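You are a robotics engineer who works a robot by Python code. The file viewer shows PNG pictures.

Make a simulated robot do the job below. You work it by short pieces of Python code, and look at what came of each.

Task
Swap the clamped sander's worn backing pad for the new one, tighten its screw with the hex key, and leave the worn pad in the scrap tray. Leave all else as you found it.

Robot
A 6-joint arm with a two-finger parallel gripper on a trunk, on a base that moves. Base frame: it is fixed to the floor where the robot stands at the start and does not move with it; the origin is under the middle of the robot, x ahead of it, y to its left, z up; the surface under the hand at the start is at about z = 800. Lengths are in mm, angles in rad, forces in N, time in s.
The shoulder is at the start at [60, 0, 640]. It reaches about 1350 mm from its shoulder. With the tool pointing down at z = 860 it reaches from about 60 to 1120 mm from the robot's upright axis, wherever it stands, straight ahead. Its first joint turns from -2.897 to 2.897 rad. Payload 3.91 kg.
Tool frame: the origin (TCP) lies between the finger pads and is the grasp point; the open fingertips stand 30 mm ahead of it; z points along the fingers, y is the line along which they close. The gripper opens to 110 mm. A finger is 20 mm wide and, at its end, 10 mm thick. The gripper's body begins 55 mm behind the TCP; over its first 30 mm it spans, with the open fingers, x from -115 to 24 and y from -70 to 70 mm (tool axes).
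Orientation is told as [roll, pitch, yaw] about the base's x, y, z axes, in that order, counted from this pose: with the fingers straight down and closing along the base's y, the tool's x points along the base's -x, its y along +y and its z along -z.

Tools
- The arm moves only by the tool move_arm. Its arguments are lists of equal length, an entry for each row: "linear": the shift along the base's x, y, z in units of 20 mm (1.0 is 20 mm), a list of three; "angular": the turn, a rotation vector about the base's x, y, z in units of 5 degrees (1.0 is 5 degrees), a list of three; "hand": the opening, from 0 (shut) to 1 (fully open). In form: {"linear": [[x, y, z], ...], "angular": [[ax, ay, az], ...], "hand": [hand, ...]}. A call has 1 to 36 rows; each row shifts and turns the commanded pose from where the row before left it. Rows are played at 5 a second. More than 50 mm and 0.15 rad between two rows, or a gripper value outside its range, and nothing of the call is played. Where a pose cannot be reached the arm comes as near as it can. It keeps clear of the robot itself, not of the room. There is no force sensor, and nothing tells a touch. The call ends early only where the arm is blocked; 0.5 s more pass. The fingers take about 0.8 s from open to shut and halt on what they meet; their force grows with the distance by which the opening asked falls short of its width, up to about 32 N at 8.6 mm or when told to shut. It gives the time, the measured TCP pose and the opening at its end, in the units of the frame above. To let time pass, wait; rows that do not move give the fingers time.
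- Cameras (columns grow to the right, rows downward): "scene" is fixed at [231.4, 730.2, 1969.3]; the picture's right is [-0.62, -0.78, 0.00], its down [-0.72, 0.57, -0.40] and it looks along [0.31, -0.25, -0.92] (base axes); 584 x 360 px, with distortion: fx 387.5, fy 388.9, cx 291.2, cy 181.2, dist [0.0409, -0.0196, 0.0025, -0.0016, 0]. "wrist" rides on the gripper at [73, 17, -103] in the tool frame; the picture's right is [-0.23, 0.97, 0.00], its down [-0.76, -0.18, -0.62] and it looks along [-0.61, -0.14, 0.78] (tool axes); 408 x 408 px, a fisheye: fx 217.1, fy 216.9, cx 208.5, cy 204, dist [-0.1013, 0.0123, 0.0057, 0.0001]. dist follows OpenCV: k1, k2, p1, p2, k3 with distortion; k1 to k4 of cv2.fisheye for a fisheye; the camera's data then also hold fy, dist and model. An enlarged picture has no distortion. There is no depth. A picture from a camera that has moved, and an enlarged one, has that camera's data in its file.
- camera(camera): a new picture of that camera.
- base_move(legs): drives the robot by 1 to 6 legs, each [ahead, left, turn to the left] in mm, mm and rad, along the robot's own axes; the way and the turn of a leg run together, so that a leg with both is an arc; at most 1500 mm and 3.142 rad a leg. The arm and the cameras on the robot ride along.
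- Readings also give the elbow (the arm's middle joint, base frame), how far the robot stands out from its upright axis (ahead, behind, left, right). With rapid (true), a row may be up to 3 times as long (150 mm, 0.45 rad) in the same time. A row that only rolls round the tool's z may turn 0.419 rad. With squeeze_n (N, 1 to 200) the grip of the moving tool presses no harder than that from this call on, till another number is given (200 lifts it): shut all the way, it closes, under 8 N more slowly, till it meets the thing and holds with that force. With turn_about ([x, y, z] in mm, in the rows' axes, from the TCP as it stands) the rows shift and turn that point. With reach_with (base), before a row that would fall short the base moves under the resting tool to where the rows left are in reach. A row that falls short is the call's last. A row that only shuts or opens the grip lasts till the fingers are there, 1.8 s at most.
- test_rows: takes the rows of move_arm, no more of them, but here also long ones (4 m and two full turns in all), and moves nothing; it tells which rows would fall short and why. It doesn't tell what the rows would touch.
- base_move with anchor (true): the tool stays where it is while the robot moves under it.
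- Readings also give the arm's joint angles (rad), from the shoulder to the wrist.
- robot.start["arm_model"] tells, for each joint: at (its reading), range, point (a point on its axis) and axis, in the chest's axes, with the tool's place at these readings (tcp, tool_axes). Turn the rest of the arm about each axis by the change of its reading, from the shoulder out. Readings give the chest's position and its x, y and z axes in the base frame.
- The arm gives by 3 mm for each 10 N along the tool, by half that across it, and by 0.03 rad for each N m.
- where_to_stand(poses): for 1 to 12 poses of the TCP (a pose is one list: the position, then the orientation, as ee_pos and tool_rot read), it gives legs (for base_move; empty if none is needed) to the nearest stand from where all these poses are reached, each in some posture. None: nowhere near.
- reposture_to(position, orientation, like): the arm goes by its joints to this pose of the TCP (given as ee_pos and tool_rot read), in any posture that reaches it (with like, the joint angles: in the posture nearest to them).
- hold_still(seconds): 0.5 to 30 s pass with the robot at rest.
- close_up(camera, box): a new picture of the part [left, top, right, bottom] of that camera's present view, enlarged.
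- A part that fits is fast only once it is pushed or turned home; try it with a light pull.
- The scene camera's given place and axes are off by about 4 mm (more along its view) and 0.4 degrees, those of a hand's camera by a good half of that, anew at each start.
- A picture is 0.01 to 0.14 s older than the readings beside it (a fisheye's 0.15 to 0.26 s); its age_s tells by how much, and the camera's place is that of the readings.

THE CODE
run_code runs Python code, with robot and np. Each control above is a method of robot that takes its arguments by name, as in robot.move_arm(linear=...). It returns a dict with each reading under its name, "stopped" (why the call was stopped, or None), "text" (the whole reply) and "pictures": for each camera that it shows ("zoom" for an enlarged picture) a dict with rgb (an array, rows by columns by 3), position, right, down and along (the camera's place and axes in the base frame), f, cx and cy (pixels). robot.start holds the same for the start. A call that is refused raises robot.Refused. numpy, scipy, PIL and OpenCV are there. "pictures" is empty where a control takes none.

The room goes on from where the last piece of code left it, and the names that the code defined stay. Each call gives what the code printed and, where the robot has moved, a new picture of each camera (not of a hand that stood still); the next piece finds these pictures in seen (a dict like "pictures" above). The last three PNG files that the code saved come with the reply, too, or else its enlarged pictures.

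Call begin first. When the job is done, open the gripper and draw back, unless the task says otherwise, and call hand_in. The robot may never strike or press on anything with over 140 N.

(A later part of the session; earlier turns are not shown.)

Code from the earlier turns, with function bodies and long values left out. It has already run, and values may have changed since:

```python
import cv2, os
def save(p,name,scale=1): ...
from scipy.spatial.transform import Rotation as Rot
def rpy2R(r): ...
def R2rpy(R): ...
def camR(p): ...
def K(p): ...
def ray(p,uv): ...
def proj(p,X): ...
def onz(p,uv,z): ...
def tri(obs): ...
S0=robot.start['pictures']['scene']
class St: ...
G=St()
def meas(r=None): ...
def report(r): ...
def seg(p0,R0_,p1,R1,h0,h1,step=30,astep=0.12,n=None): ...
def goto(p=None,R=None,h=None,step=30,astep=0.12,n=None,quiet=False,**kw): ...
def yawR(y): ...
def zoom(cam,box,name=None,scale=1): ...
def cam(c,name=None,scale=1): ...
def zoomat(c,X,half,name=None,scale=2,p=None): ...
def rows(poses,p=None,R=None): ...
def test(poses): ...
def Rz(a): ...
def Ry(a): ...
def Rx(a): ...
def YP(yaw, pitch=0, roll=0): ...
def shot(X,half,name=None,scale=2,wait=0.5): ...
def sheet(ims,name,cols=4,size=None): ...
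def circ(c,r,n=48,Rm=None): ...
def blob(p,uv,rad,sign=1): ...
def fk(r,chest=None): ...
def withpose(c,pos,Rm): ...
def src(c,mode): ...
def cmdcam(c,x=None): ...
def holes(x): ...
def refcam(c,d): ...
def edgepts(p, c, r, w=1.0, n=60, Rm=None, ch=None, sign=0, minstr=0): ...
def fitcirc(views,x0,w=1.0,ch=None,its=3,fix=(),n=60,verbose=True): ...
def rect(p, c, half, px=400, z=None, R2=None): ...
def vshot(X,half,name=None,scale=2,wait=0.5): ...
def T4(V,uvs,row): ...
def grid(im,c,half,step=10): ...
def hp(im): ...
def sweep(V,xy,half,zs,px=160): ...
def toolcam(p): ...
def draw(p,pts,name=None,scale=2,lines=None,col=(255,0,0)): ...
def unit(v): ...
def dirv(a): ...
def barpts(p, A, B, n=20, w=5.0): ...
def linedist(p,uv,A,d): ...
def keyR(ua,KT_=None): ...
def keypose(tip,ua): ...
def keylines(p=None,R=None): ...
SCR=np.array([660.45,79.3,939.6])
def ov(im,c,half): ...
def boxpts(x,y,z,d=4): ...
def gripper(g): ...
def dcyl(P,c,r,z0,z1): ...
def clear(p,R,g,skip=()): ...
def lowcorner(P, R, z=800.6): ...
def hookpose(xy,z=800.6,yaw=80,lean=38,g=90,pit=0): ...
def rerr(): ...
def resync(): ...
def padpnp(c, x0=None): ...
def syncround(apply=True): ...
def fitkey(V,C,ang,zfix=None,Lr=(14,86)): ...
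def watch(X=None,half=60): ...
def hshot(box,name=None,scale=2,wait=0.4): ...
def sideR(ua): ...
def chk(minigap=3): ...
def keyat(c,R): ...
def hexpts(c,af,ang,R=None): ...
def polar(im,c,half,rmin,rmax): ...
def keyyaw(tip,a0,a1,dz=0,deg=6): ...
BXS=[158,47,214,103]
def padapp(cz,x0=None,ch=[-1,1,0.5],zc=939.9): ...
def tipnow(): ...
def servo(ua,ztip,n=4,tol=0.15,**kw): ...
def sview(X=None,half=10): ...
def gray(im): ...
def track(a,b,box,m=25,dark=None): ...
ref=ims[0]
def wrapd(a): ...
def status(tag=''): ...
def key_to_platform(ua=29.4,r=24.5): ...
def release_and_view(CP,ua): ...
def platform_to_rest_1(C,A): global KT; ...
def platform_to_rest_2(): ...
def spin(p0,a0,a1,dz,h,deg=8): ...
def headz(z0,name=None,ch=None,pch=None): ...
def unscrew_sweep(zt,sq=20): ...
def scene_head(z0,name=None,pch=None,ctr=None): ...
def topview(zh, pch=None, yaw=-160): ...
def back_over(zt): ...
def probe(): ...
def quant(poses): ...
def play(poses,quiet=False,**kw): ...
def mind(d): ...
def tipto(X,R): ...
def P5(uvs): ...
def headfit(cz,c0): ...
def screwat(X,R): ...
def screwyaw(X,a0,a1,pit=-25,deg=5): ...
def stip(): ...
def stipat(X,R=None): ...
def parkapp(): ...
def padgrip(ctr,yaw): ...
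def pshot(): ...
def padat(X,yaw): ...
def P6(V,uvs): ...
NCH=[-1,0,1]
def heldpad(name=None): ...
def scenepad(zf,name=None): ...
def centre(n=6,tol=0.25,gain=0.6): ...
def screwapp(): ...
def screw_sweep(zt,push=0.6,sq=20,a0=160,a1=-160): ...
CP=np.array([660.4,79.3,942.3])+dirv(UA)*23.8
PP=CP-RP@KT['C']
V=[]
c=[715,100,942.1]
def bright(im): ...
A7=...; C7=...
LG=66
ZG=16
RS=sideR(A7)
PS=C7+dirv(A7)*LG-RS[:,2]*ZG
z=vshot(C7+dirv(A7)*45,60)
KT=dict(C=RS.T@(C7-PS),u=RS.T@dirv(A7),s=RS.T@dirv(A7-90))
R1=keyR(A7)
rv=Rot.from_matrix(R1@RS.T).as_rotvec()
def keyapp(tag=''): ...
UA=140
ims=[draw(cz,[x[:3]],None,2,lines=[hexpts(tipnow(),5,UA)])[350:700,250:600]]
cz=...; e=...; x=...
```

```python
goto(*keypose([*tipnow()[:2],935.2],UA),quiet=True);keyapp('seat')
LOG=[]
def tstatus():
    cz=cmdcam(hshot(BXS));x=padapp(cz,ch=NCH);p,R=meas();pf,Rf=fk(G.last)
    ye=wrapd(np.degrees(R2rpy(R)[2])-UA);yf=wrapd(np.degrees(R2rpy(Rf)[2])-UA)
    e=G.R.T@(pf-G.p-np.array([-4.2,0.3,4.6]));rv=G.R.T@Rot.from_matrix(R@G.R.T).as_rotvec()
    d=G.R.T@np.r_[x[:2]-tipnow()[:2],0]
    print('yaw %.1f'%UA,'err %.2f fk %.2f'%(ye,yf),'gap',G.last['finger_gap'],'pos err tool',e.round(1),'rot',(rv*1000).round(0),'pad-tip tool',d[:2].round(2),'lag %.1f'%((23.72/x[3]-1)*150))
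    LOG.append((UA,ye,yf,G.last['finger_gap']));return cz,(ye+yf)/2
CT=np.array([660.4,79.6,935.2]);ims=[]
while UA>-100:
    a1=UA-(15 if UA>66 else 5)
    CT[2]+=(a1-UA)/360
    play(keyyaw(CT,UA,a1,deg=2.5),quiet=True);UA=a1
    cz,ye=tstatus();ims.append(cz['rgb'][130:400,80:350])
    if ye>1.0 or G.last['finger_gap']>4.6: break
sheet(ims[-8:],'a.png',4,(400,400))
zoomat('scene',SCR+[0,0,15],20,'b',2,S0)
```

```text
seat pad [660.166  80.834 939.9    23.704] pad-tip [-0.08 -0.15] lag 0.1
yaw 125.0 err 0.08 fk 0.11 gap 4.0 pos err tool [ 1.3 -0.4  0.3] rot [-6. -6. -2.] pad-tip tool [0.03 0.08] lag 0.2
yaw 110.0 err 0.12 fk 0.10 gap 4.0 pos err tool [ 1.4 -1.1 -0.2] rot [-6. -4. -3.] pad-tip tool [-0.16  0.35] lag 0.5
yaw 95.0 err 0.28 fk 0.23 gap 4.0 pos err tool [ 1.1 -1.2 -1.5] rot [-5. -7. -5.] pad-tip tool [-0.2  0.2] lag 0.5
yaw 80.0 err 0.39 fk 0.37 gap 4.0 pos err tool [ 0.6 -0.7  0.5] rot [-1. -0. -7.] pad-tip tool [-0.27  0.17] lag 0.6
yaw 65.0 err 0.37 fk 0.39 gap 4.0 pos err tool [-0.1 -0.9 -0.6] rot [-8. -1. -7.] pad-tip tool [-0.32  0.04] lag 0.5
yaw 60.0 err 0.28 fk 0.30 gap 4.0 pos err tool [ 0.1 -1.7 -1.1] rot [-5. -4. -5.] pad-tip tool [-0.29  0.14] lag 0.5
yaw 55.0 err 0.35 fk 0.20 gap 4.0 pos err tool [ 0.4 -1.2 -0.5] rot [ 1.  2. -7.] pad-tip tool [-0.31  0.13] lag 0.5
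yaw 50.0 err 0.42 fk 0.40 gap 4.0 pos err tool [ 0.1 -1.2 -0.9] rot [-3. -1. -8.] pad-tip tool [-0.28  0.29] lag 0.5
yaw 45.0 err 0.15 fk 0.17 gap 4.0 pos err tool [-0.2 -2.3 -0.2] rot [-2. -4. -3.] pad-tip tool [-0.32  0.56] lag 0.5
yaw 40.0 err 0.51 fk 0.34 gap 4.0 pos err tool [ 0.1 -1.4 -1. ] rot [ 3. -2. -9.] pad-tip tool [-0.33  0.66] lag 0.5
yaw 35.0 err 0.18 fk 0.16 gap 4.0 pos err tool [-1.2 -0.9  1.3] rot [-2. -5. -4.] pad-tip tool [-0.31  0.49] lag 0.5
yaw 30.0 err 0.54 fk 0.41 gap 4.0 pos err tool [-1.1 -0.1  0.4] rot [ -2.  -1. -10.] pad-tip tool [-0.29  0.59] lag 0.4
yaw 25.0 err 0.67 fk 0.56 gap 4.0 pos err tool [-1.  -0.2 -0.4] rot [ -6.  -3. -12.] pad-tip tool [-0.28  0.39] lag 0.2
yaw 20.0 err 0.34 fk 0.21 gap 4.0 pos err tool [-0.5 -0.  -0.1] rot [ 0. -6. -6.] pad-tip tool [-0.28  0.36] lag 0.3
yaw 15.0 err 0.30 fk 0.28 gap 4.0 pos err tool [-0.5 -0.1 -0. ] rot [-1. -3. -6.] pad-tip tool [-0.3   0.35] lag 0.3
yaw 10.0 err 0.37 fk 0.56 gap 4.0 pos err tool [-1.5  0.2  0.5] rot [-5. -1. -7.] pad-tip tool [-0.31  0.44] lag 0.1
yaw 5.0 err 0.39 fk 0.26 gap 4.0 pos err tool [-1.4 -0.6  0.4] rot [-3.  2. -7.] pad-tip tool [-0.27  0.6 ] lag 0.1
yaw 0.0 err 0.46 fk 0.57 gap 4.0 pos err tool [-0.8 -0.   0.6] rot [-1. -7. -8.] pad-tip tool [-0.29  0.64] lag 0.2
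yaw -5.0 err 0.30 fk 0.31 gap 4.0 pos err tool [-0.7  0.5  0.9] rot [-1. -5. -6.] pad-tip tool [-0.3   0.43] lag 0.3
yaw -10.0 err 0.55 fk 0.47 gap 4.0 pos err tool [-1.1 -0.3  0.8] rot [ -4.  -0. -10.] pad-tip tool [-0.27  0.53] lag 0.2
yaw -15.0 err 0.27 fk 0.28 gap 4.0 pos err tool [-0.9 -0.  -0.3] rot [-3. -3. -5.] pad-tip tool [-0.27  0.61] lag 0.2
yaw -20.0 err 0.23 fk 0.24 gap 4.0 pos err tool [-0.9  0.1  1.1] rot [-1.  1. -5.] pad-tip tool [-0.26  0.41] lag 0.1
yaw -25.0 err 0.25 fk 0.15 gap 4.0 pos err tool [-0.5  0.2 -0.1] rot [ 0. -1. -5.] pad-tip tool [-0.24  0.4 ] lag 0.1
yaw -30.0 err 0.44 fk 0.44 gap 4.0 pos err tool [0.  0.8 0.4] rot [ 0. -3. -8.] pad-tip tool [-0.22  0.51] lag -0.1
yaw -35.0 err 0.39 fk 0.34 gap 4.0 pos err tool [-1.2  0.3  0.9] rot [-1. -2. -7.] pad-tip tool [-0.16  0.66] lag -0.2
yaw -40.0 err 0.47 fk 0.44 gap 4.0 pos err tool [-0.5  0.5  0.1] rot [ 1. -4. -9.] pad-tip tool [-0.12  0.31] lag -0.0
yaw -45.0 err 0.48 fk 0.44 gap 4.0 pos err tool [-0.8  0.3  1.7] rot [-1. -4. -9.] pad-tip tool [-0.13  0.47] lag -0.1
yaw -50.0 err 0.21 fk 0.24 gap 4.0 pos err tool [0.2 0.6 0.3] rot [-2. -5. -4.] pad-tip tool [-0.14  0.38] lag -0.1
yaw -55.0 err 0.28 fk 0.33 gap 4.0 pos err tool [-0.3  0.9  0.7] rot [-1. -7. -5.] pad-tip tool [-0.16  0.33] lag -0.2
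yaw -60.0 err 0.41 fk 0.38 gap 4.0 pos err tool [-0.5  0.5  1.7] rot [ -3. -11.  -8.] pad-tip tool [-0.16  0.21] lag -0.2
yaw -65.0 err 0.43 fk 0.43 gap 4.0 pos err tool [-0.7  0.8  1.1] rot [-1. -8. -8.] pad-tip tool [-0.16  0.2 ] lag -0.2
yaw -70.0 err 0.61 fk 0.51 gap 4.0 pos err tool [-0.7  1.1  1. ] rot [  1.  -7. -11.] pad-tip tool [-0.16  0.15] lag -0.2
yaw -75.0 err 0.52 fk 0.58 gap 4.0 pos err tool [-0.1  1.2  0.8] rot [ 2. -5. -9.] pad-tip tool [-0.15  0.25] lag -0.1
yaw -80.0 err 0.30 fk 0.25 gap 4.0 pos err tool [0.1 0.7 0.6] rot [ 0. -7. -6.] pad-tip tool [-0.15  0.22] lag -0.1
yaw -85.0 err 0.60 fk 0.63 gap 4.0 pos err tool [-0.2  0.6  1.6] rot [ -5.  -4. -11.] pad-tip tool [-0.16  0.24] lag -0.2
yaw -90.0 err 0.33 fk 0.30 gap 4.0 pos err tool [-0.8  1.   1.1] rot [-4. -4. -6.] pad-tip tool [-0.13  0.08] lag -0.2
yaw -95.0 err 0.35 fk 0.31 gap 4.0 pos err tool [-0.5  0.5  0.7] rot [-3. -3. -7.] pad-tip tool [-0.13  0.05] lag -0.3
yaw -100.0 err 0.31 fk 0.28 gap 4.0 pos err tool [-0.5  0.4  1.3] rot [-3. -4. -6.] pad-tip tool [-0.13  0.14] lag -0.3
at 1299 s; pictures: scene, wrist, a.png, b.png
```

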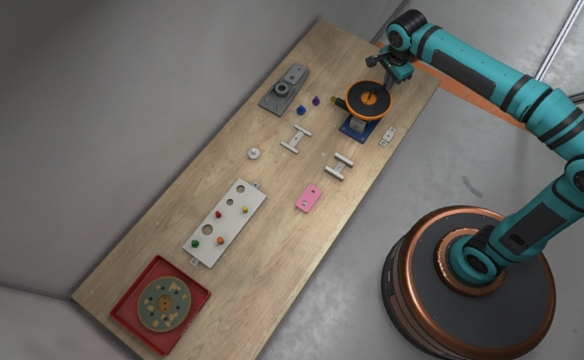

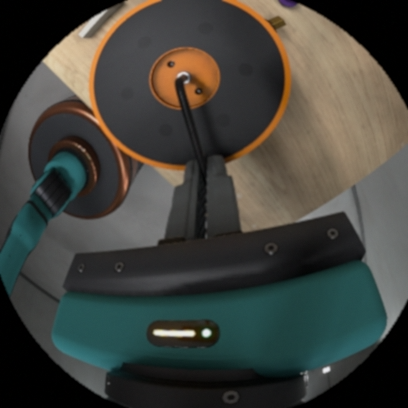

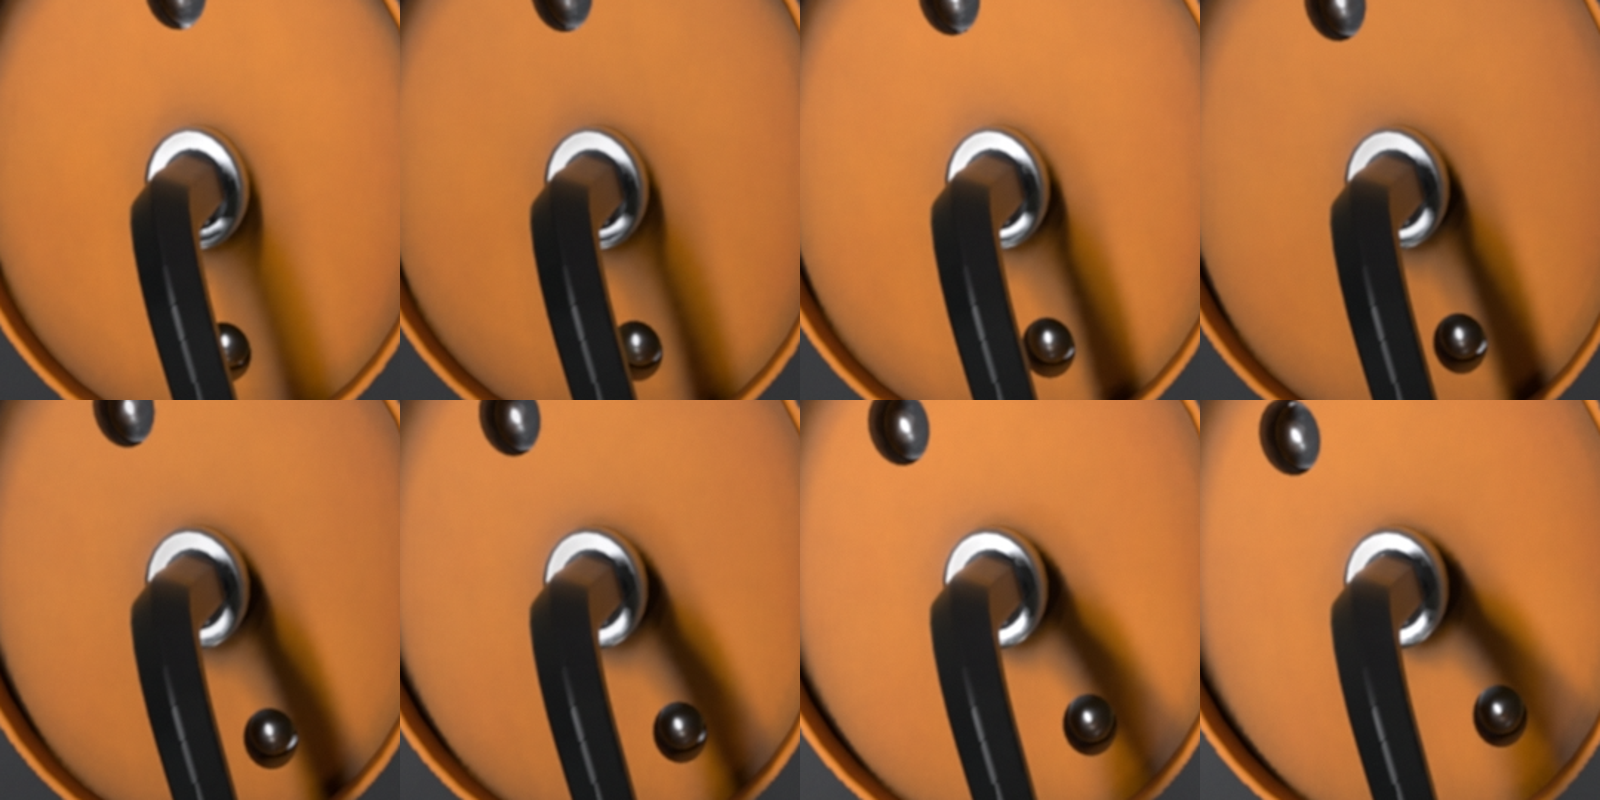

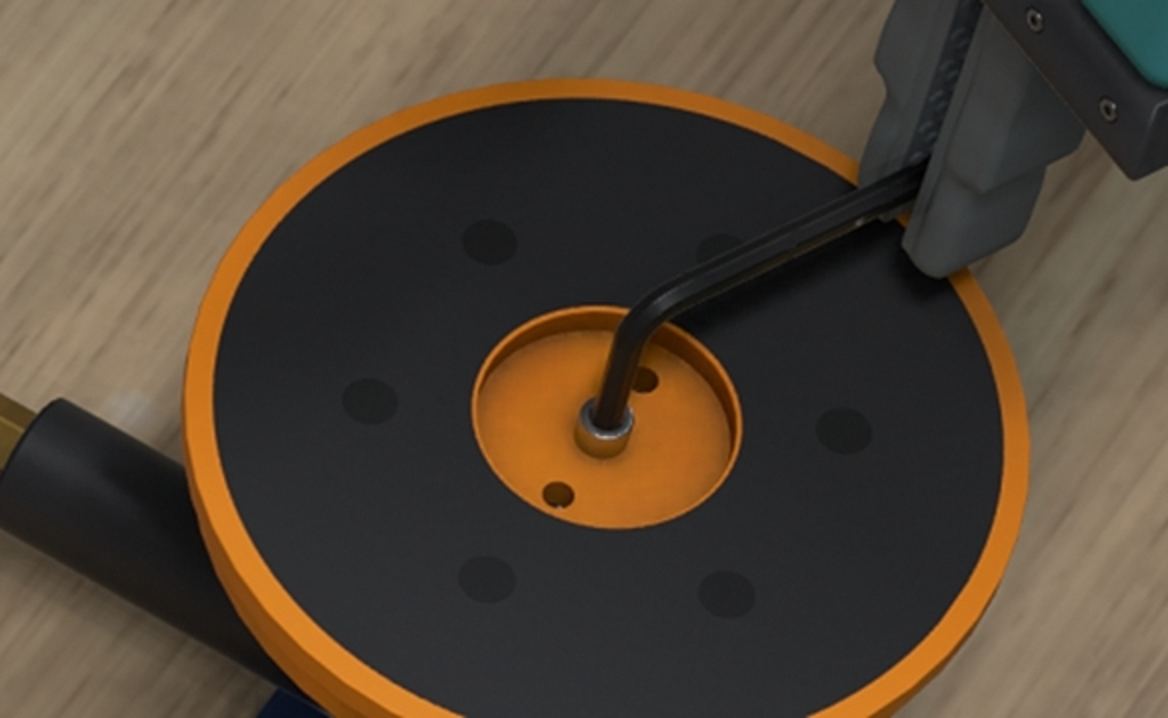

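```python
ims=[]
while UA>-160:
    a1=UA-5
    CT[2]+=(a1-UA)/360
    play(keyyaw(CT,UA,a1,deg=2.5),quiet=True);UA=a1
    cz,ye=tstatus();ims.append(cz['rgb'][130:400,80:350])
    if ye>1.0 or G.last['finger_gap']>4.6: break
sheet(ims[-8:],'a.png',4,(400,400))
zoomat('scene',SCR+[0,0,8],10,'b',2,S0)
```

```text
yaw -105.0 err 0.55 fk 0.52 gap 4.0 pos err tool [0.5 0.3 1. ] rot [ -4.  -4. -10.] pad-tip tool [-0.11  0.39] lag -0.4
yaw -110.0 err 0.45 fk 0.33 gap 4.0 pos err tool [-0.3  0.3  1.8] rot [-5. -4. -8.] pad-tip tool [-0.11  0.42] lag -0.3
yaw -115.0 err 0.64 fk 0.72 gap 4.0 pos err tool [-0.6 -0.9 -0.6] rot [ -4.  -7. -12.] pad-tip tool [-0.11  0.42] lag -0.3
yaw -120.0 err 0.25 fk 0.34 gap 4.0 pos err tool [-0.4 -0.6 -0.7] rot [ 4. -7. -4.] pad-tip tool [-0.1  0.3] lag -0.2
yaw -125.0 err 0.38 fk 0.45 gap 4.0 pos err tool [-0.8 -0.7 -0.3] rot [-2. -6. -7.] pad-tip tool [-0.09  0.35] lag -0.3
yaw -130.0 err 0.57 fk 0.58 gap 4.0 pos err tool [-0.2 -0.3 -0.3] rot [ -1.  -5. -10.] pad-tip tool [-0.07  0.33] lag -0.4
yaw -135.0 err 0.64 fk 0.54 gap 4.0 pos err tool [-0.7 -0.3 -1.1] rot [ -1.  -9. -12.] pad-tip tool [-0.08  0.09] lag -0.4
yaw -140.0 err 0.48 fk 0.53 gap 4.0 pos err tool [-0.5 -1.1  0.1] rot [-2. -5. -9.] pad-tip tool [-0.08  0.38] lag -0.4
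yaw -145.0 err 0.61 fk 0.66 gap 4.0 pos err tool [-0.4 -1.1  0.1] rot [ -5.  -6. -11.] pad-tip tool [-0.04  0.27] lag -0.5
yaw -150.0 err 0.46 fk 0.40 gap 4.0 pos err tool [-0.7  0.2  0.1] rot [ 0. -2. -8.] pad-tip tool [-0.04  0.06] lag -0.3
yaw -155.0 err 0.53 fk 0.61 gap 4.0 pos err tool [-0.5 -0.4 -0. ] rot [  0.  -5. -10.] pad-tip tool [-0.04  0.13] lag -0.2
yaw -160.0 err 0.66 fk 0.54 gap 4.0 pos err tool [-0.6 -0.5  0.6] rot [ -3.  -6. -12.] pad-tip tool [-0.04  0.45] lag -0.4
at 1315 s; pictures: scene, wrist, a.png, b.png
```

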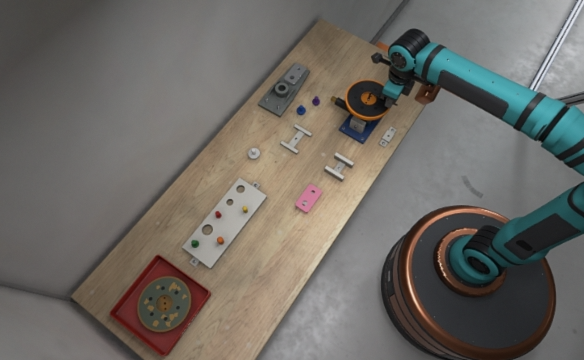

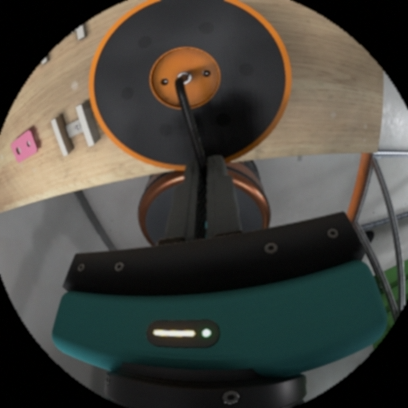

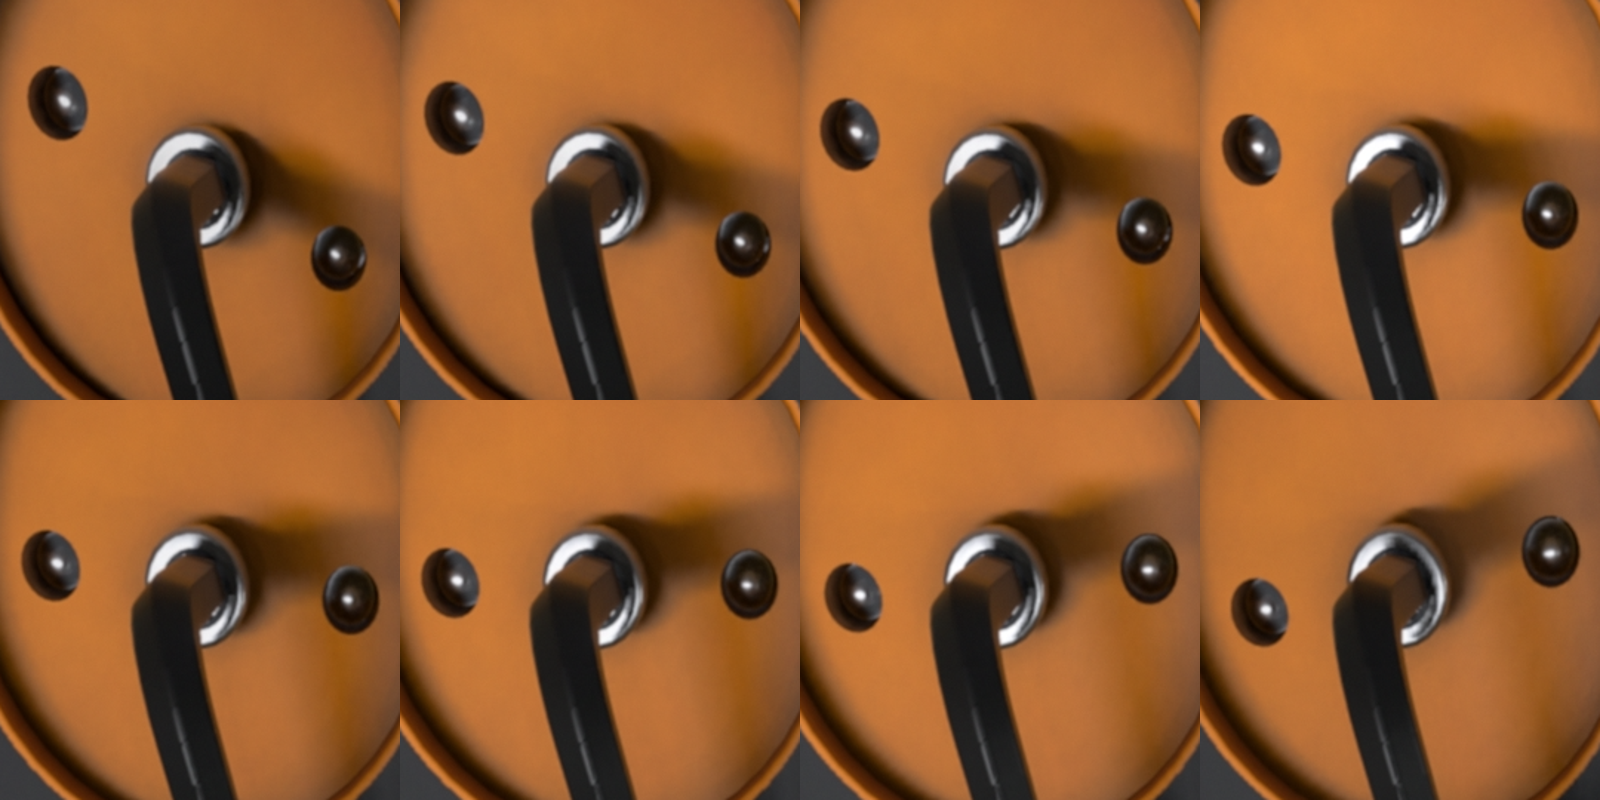

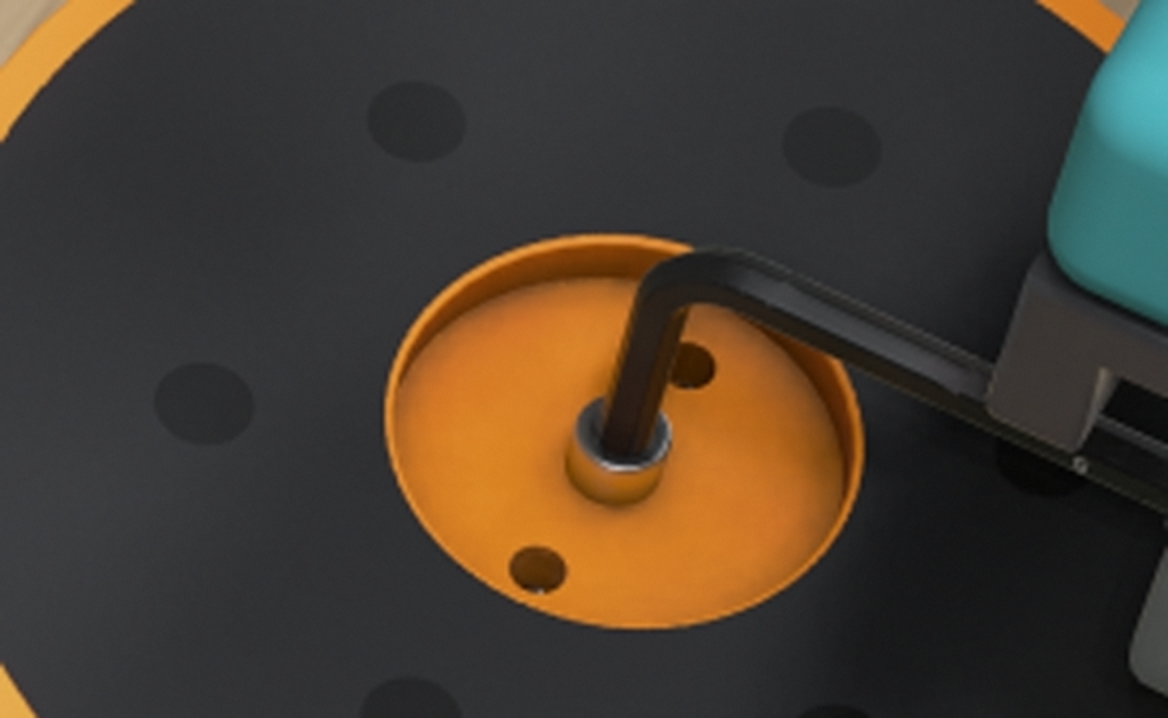

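```python
def lift_and_look():
    global UA
    goto(*keypose(tipnow()+[0,0,11],UA),step=2,quiet=True)
    goto(*keypose(SCR+[0,0,15]+dirv(UA)*12,UA),step=6,quiet=True)
    play(keyyaw(tipnow(),UA,29.4),quiet=True);UA=29.4
    goto(*keypose([672,86,961.2],UA),step=6,quiet=True)
    cz=cmdcam(hshot([160,40,210,90]));x=padapp(cz,ch=NCH);print(x,tipnow())
    sheet([grid(rect(cz,[*x[:2],936],6,600),x,6,1),grid(rect(cz,tipnow(),6,600),tipnow(),6,1)],'b.png',2)
    hz,im=scene_head(939,'a');zs=zoomat('scene',SCR+[0,0,8],10,None,1,S0)
    return cz,zs
cz,zs=lift_and_look()
import glob
print(sorted(glob.glob('*zoom.png'),key=lambda s:int(s.split('_')[0]))[:3],len(glob.glob('*zoom.png')))
crop=lambda im: cv2.resize(im[185:265,270:350],(480,480),interpolation=cv2.INTER_CUBIC)
sheet([crop(ref),crop(zs['rgb'])],'c.png',2)
```

```text
[661.111  79.725 939.9    23.748] [671.994  85.972 961.172]
scene pad [654.681  76.673 939.9    23.831] head z 938.55 score 40.0
[] 0
at 1327 s; pictures: scene, wrist, b.png, a.png, c.png
```

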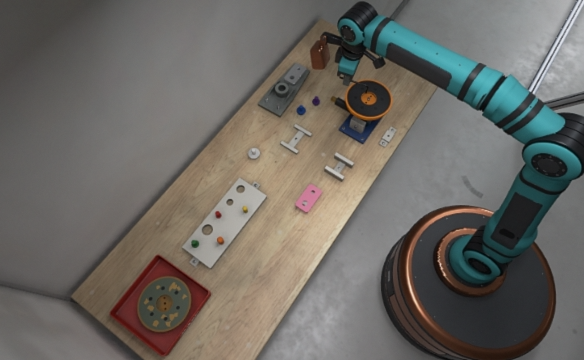

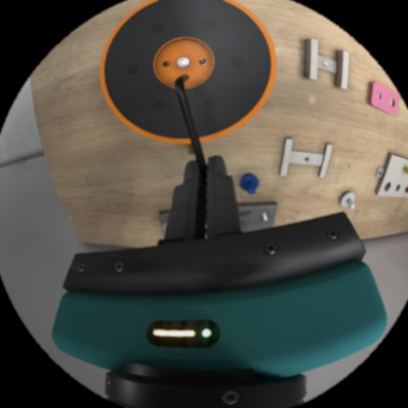

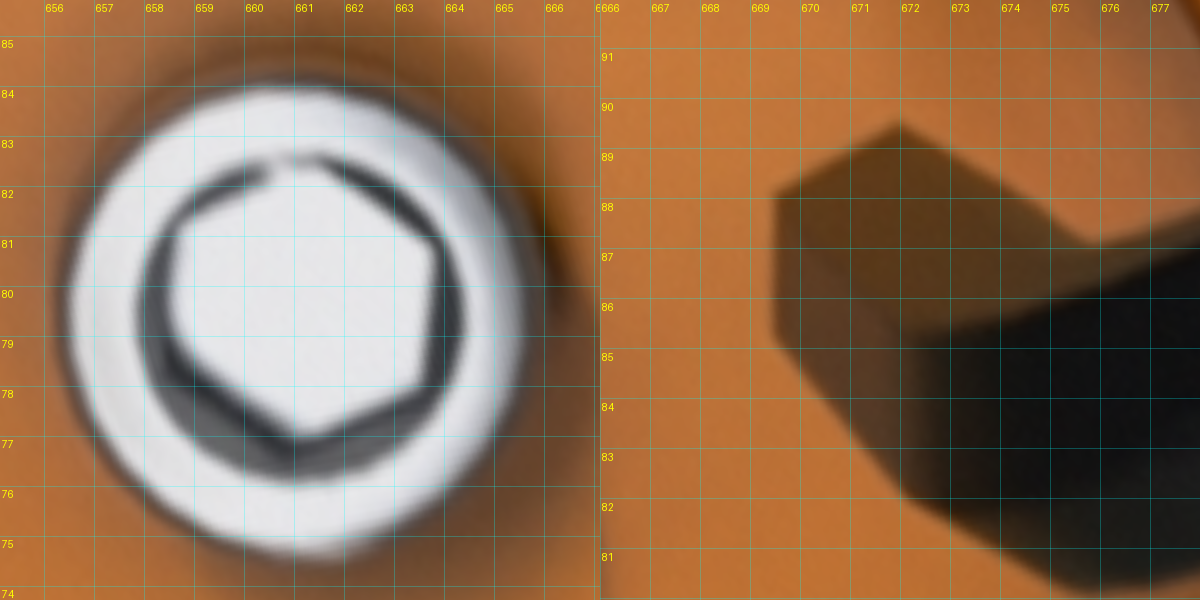

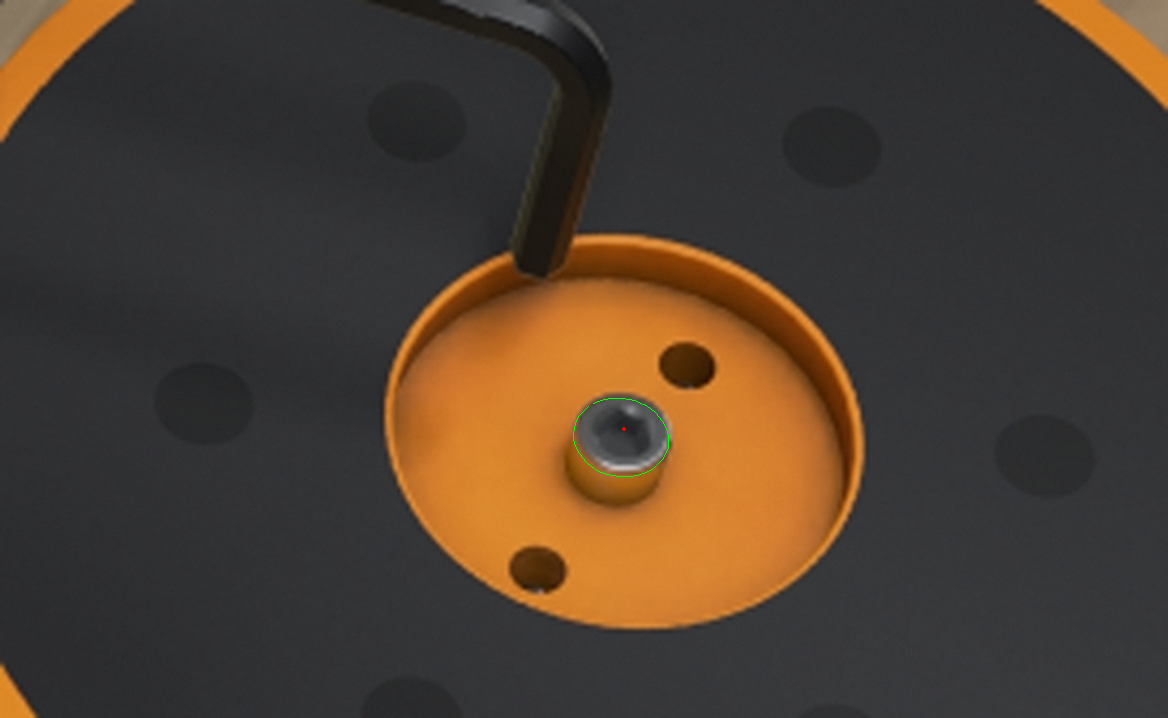

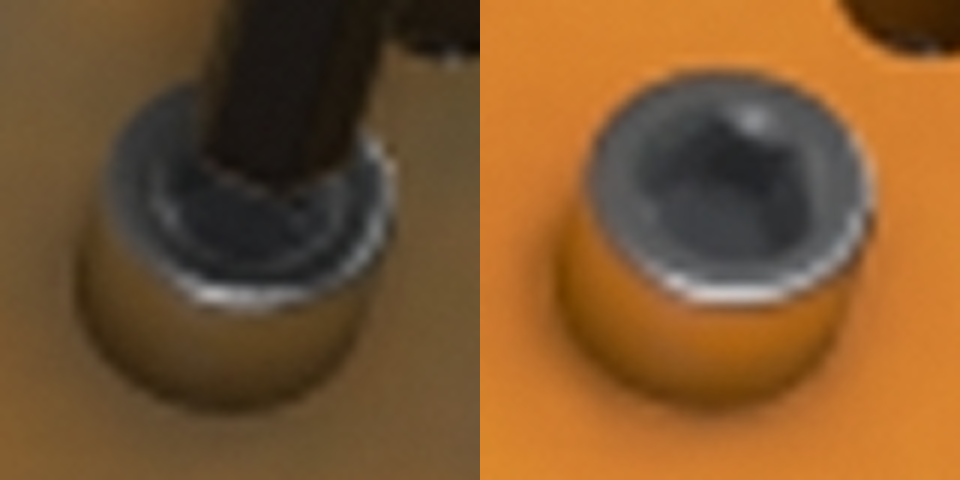

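```python
KT['C']=KT['C']+np.array([-0.28,0.59,0])
goto(*keypose(SCR+[0,0,12],UA),step=6,quiet=True)
play(keyyaw(SCR+[0,0,12],UA,144),quiet=True);UA=144
goto(*keypose(SCR+[0,0,1.8],UA),step=3,quiet=True)
for i in range(3):
    e,cz,x=keyapp(i)
    if np.linalg.norm(e)<0.3:break
    goto(*keypose(tipnow()+np.r_[0.7*e,0],UA),n=1,quiet=True)
e,cz,x=keyapp('f')
sheet([cz['rgb']],'a.png',1,(700,700))
print(tipnow(),G.last['finger_gap'])
```

```text
0 pad [660.208  79.841 939.9    23.795] pad-tip [-0.21  0.58] lag -0.5
1 pad [660.08   80.24  939.9    23.792] pad-tip [-0.24  0.58] lag -0.5
2 pad [660.166  79.842 939.9    23.849] pad-tip [ 0.05 -0.22] lag -0.8
f pad [660.231  79.878 939.9    23.857] pad-tip [ 0.11 -0.19] lag -0.9
[660.117  80.065 941.372] 4.0
at 1336 s; pictures: scene, wrist, a.png
```

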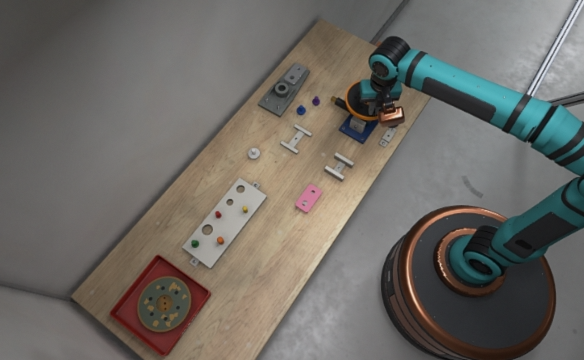

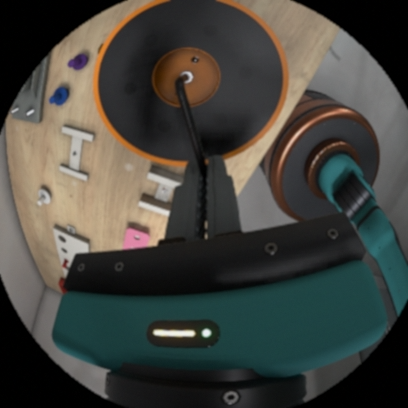

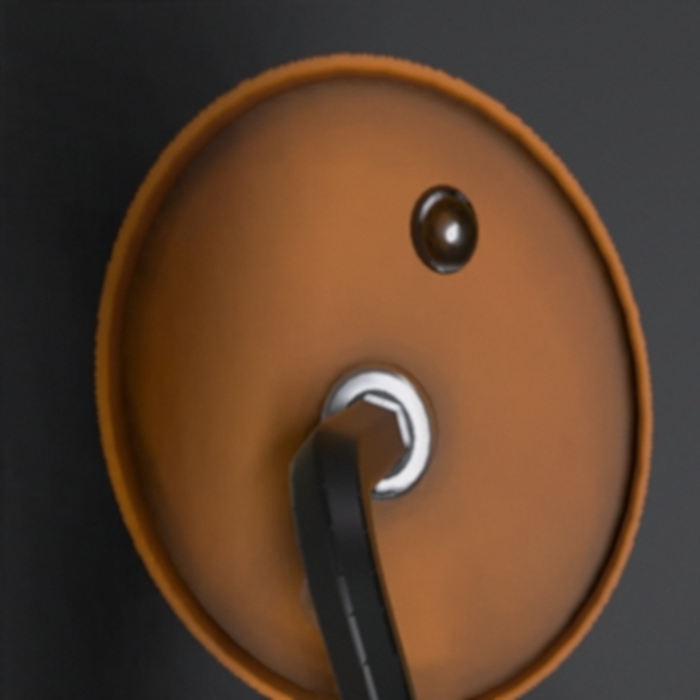

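```python
ims=[]
for z in [939.9,938.6,937.3,936.0,935.0,934.4]:
    t=tipnow();t[2]=z
    goto(*keypose(t,UA),n=1,quiet=True)
    e,cz,x=keyapp(z);ims.append(cz['rgb'])
    if G.lag>1.3: print('lagging');break
sheet(ims,'a.png',3,(500,500))
print(tipnow(),G.last['finger_gap'])
```

```text
939.9 pad [660.649  79.649 939.9    23.817] pad-tip [ 0.53 -0.42] lag -0.6
938.6 pad [660.396  79.222 939.9    23.78 ] pad-tip [ 0.28 -0.84] lag -0.4
937.3 pad [660.057  79.704 939.9    23.755] pad-tip [-0.06 -0.36] lag -0.2
936.0 pad [660.265  79.703 939.9    23.71 ] pad-tip [ 0.15 -0.36] lag 0.1
935.0 pad [660.034  79.988 939.9    23.775] pad-tip [-0.08 -0.08] lag -0.3
934.4 pad [660.022  79.933 939.9    23.675] pad-tip [-0.09 -0.13] lag 0.3
[660.117  80.065 934.372] 4.0
at 1342 s; pictures: scene, wrist, a.png
```

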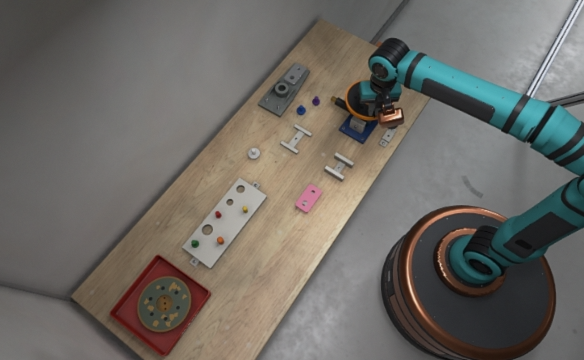

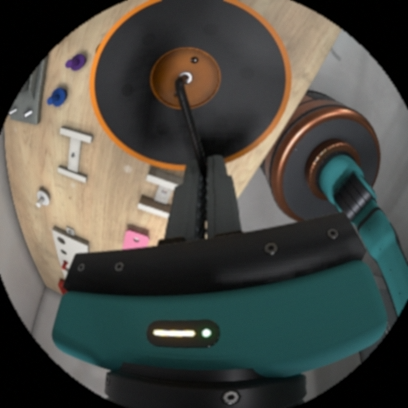

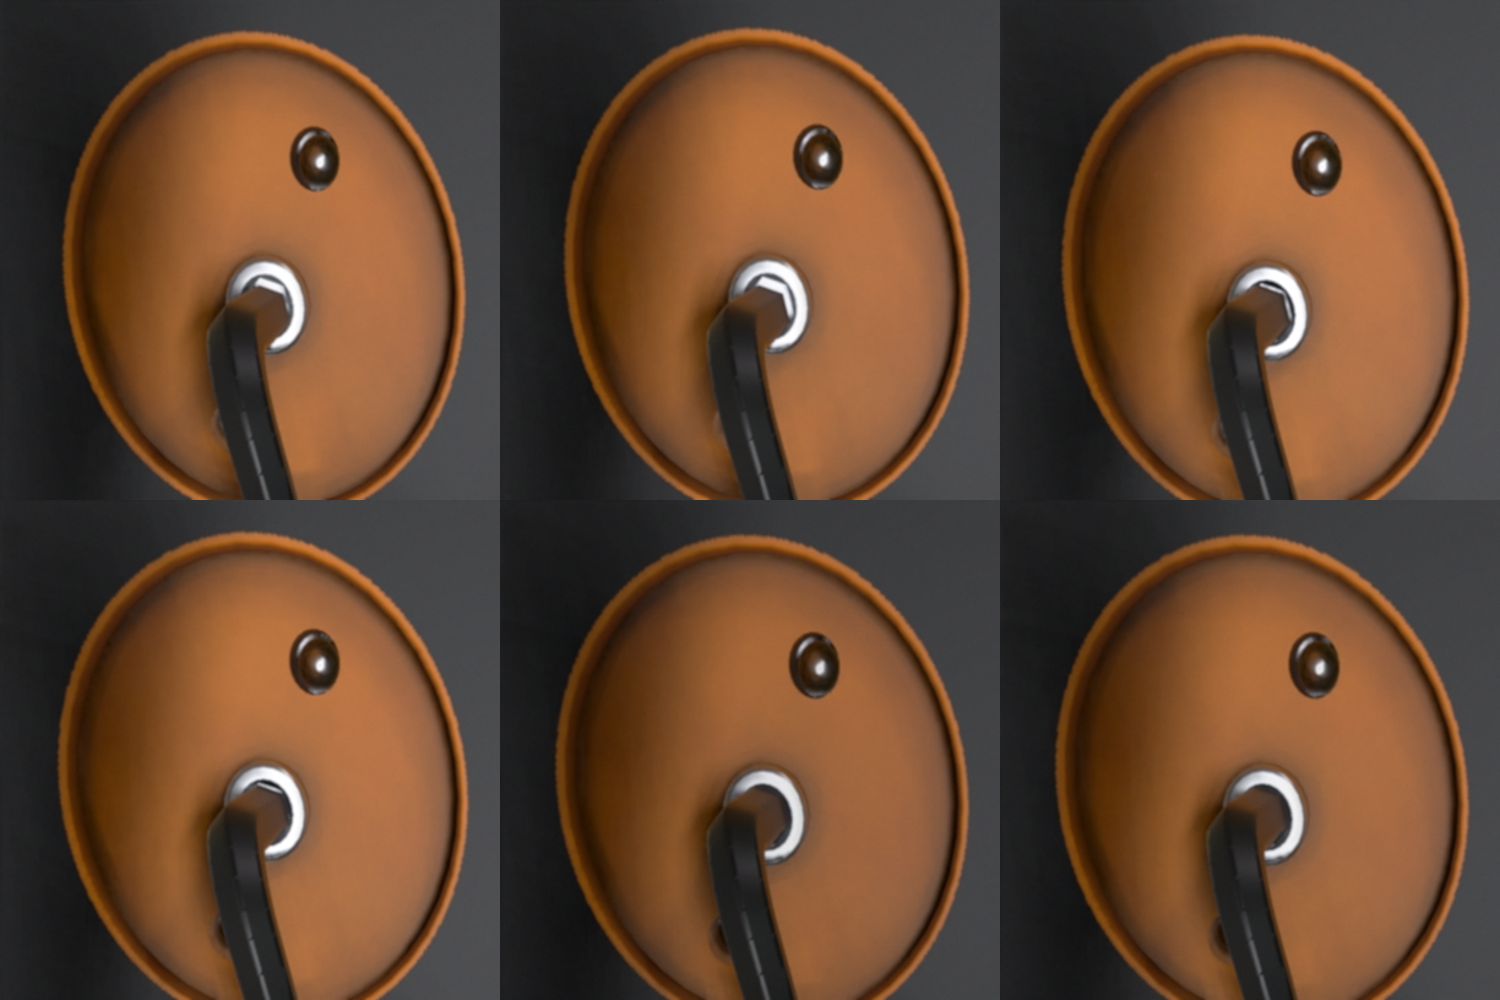

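```python
CT=np.array([660.25,79.8,934.37]);ims=[]
cz,ye0=tstatus();ims.append(cz['rgb'])
for i in range(14):
    a1=UA-4
    play(keyyaw(CT,UA,a1,deg=2),quiet=True);UA=a1
    cz,ye=tstatus();ims.append(cz['rgb'])
    if ye>1.3 or G.last['finger_gap']>4.6: print('resist');break
idx=np.linspace(0,len(ims)-1,6).round().astype(int)
sheet([ims[i] for i in idx],'a.png',3,(500,500))
```

```text
yaw 144.0 err 0.44 fk 0.42 gap 4.0 pos err tool [ 0.9 -0.3  0.2] rot [-3. -6. -8.] pad-tip tool [0.   0.16] lag 0.3
yaw 140.0 err 0.37 fk 0.44 gap 4.0 pos err tool [ 0.6 -1.1  0.2] rot [-5. -5. -7.] pad-tip tool [0.09 0.1 ] lag 0.2
yaw 136.0 err 0.19 fk 0.28 gap 4.0 pos err tool [ 0.8 -0.9  0.3] rot [-5. -9. -4.] pad-tip tool [0.1  0.06] lag 0.1
yaw 132.0 err 0.18 fk 0.18 gap 4.0 pos err tool [ 0.9 -0.9  1. ] rot [-9. -6. -4.] pad-tip tool [ 0.08 -0.04] lag 0.1
yaw 128.0 err 0.40 fk 0.39 gap 4.0 pos err tool [ 1.2 -0.2  0.7] rot [-7. -6. -7.] pad-tip tool [0.1  0.05] lag 0.1
yaw 124.0 err 0.33 fk 0.42 gap 4.0 pos err tool [ 0.5 -0.9  0.8] rot [-5. -6. -6.] pad-tip tool [ 0.09 -0.07] lag -0.0
yaw 120.0 err 0.49 fk 0.48 gap 4.0 pos err tool [ 0.4 -0.6  0.6] rot [-3. -3. -9.] pad-tip tool [ 0.11 -0.18] lag 0.0
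yaw 116.0 err 0.25 fk 0.40 gap 4.0 pos err tool [-0.  -0.4  0.8] rot [-5. -7. -5.] pad-tip tool [ 0.1 -0.2] lag 0.0
yaw 112.0 err 0.36 fk 0.51 gap 4.0 pos err tool [-0.1 -0.9  1.2] rot [-5. -4. -7.] pad-tip tool [ 0.11 -0.33] lag -0.0
yaw 108.0 err 0.12 fk 0.09 gap 4.0 pos err tool [ 0.  -0.6  0.4] rot [ 0. -4. -3.] pad-tip tool [ 0.11 -0.34] lag 0.0
yaw 104.0 err 0.28 fk 0.32 gap 4.0 pos err tool [ 0.  -0.4  0.7] rot [ 1. -4. -5.] pad-tip tool [ 0.11 -0.36] lag -0.0
yaw 100.0 err 0.38 fk 0.39 gap 4.0 pos err tool [ 0.  -0.9  1.2] rot [ 0. -0. -7.] pad-tip tool [ 0.1  -0.48] lag -0.0
yaw 96.0 err 0.43 fk 0.54 gap 4.0 pos err tool [-0.5 -0.7  1.7] rot [ 0. -3. -8.] pad-tip tool [ 0.1 -0.5] lag -0.1
yaw 92.0 err 0.13 fk 0.03 gap 4.0 pos err tool [ 0.5 -1.   0.7] rot [-6. -3. -3.] pad-tip tool [ 0.09 -0.57] lag 0.0
yaw 88.0 err 0.12 fk 0.26 gap 4.0 pos err tool [ 0.4 -0.8 -0.1] rot [-2. -4. -3.] pad-tip tool [ 0.04 -0.49] lag 0.1
at 1363 s; pictures: scene, wrist, a.png
```

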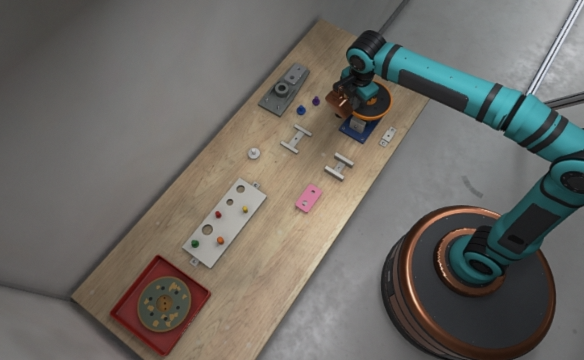

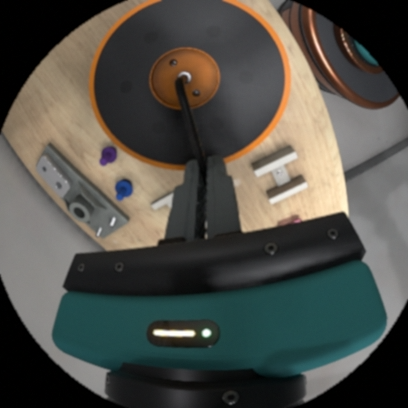

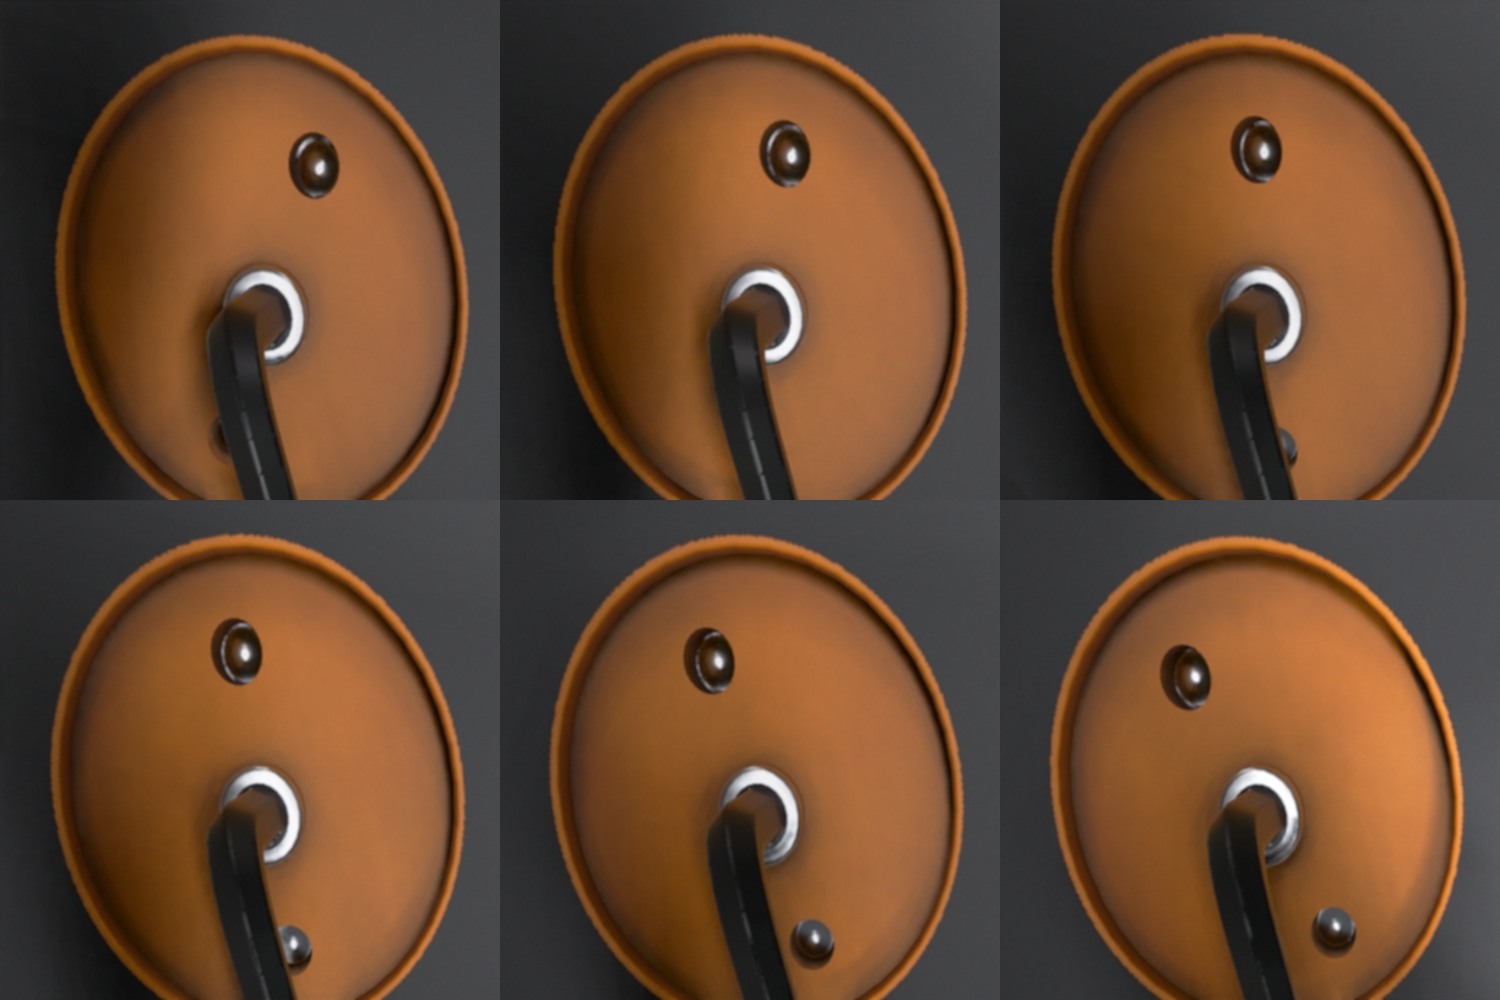

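```python
ims=[]
for i in range(30):
    a1=UA-4
    play(keyyaw(CT,UA,a1,deg=2),quiet=True);UA=a1
    cz,ye=tstatus();ims.append(cz['rgb'])
    if ye>1.2 or G.last['finger_gap']>4.5: print('resist');break
idx=np.linspace(0,len(ims)-1,6).round().astype(int)
sheet([ims[i] for i in idx],'a.png',3,(500,500))
```

```text
yaw 84.0 err 0.34 fk 0.34 gap 4.0 pos err tool [ 0.5 -1.1 -0.1] rot [-5. -6. -6.] pad-tip tool [-0.03 -0.23] lag 0.1
yaw 80.0 err 0.56 fk 0.58 gap 4.0 pos err tool [-0.8 -0.9  1.1] rot [ -4.  -4. -10.] pad-tip tool [-0.06 -0.28] lag 0.2
yaw 76.0 err 0.20 fk 0.36 gap 4.0 pos err tool [ 0.3 -1.7  0. ] rot [ -5. -10.  -4.] pad-tip tool [-0.12  0.04] lag 0.5
yaw 72.0 err 0.31 fk 0.33 gap 4.0 pos err tool [ 0.2 -1.6  0.7] rot [-2. -6. -6.] pad-tip tool [-0.17  0.02] lag 0.6
yaw 68.0 err 0.41 fk 0.45 gap 4.0 pos err tool [-0.  -1.2  0. ] rot [-3. -7. -8.] pad-tip tool [-0.22 -0.27] lag 0.6
yaw 64.0 err 0.46 fk 0.38 gap 4.0 pos err tool [-0.3 -1.5 -0.5] rot [-5. -3. -8.] pad-tip tool [-0.25 -0.32] lag 0.7
yaw 60.0 err 0.50 fk 0.47 gap 4.0 pos err tool [-0.5 -1.2  0.2] rot [-7.  2. -9.] pad-tip tool [-0.26 -0.38] lag 0.5
yaw 56.0 err 0.04 fk 0.01 gap 4.0 pos err tool [-0.3 -1.3 -0.4] rot [-3. -0. -1.] pad-tip tool [-0.29 -0.27] lag 0.6
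yaw 52.0 err 0.43 fk 0.35 gap 4.0 pos err tool [ 0.1 -1.6 -1. ] rot [-5. -1. -8.] pad-tip tool [-0.31 -0.14] lag 0.6
yaw 48.0 err 0.19 fk 0.19 gap 4.0 pos err tool [-0.8 -1.1 -0. ] rot [-1. -2. -4.] pad-tip tool [-0.32 -0.21] lag 0.7
yaw 44.0 err 0.29 fk 0.15 gap 4.0 pos err tool [-1.   0.3 -2.3] rot [-2. -4. -6.] pad-tip tool [-0.34 -0.32] lag 0.7
yaw 40.0 err 0.34 fk 0.26 gap 4.0 pos err tool [-0.9 -0.2 -1.7] rot [-3. -3. -6.] pad-tip tool [-0.36 -0.33] lag 0.6
yaw 36.0 err 0.33 fk 0.42 gap 4.0 pos err tool [-1.7  0.2 -0.5] rot [-7. -2. -6.] pad-tip tool [-0.37 -0.33] lag 0.6
yaw 32.0 err 0.03 fk 0.15 gap 4.0 pos err tool [-1.2  1.1 -1. ] rot [-6. -4. -1.] pad-tip tool [-0.36 -0.32] lag 0.5
yaw 28.0 err 0.30 fk 0.26 gap 4.0 pos err tool [-1.2  1.  -1.2] rot [-7. -6. -6.] pad-tip tool [-0.4  -0.32] lag 0.4
yaw 24.0 err 0.06 fk 0.10 gap 4.0 pos err tool [-1.3  0.6 -1.1] rot [ 1. -5. -2.] pad-tip tool [-0.39 -0.23] lag 0.5
yaw 20.0 err 0.23 fk 0.22 gap 4.0 pos err tool [-1.   0.9 -0.8] rot [-1. -3. -4.] pad-tip tool [-0.39 -0.29] lag 0.5
yaw 16.0 err 0.10 fk 0.09 gap 4.0 pos err tool [-0.8  0.8 -0.5] rot [-3. -3. -2.] pad-tip tool [-0.42 -0.41] lag 0.5
yaw 12.0 err 0.26 fk 0.36 gap 4.0 pos err tool [-0.6  1.3 -1.8] rot [-3. -4. -5.] pad-tip tool [-0.43 -0.51] lag 0.4
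yaw 8.0 err -0.04 fk 0.12 gap 4.0 pos err tool [-1.1  1.  -1.6] rot [-5. -1.  0.] pad-tip tool [-0.44 -0.4 ] lag 0.4
yaw 4.0 err 0.13 fk 0.13 gap 4.0 pos err tool [-1.3  0.5 -0.4] rot [-1. -1. -3.] pad-tip tool [-0.44 -0.21] lag 0.4
yaw 0.0 err 0.23 fk 0.22 gap 4.0 pos err tool [-0.5  0.8 -0.5] rot [-2. -4. -4.] pad-tip tool [-0.44 -0.12] lag 0.5
yaw -4.0 err 0.33 fk 0.38 gap 4.0 pos err tool [-0.7  1.2 -0.6] rot [-4. -5. -6.] pad-tip tool [-0.44 -0.34] lag 0.5
yaw -8.0 err 0.09 fk 0.07 gap 4.0 pos err tool [-0.5  0.8 -0.8] rot [-4. -2. -2.] pad-tip tool [-0.47 -0.32] lag 0.4
yaw -12.0 err 0.20 fk 0.18 gap 4.0 pos err tool [-0.5  0.5 -1.2] rot [-2. -0. -4.] pad-tip tool [-0.46 -0.39] lag 0.4
yaw -16.0 err 0.01 fk 0.00 gap 4.0 pos err tool [-0.2  1.5 -0.5] rot [-3. -3. -1.] pad-tip tool [-0.45 -0.24] lag 0.4
yaw -20.0 err 0.12 fk 0.10 gap 4.0 pos err tool [-0.7  1.3 -1.3] rot [-6. -5. -3.] pad-tip tool [-0.46 -0.27] lag 0.3
yaw -24.0 err 0.22 fk 0.20 gap 4.0 pos err tool [-0.5  0.8 -0.2] rot [-6. -4. -4.] pad-tip tool [-0.46 -0.3 ] lag 0.4
yaw -28.0 err -0.13 fk 0.00 gap 4.0 pos err tool [-0.5  1.4 -0.9] rot [ 1. -2.  2.] pad-tip tool [-0.47 -0.23] lag 0.4
yaw -32.0 err 0.32 fk 0.34 gap 4.0 pos err tool [-0.3  2.  -0.2] rot [ 1. -4. -6.] pad-tip tool [-0.47 -0.29] lag 0.4
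at 1404 s; pictures: scene, wrist, a.png
```

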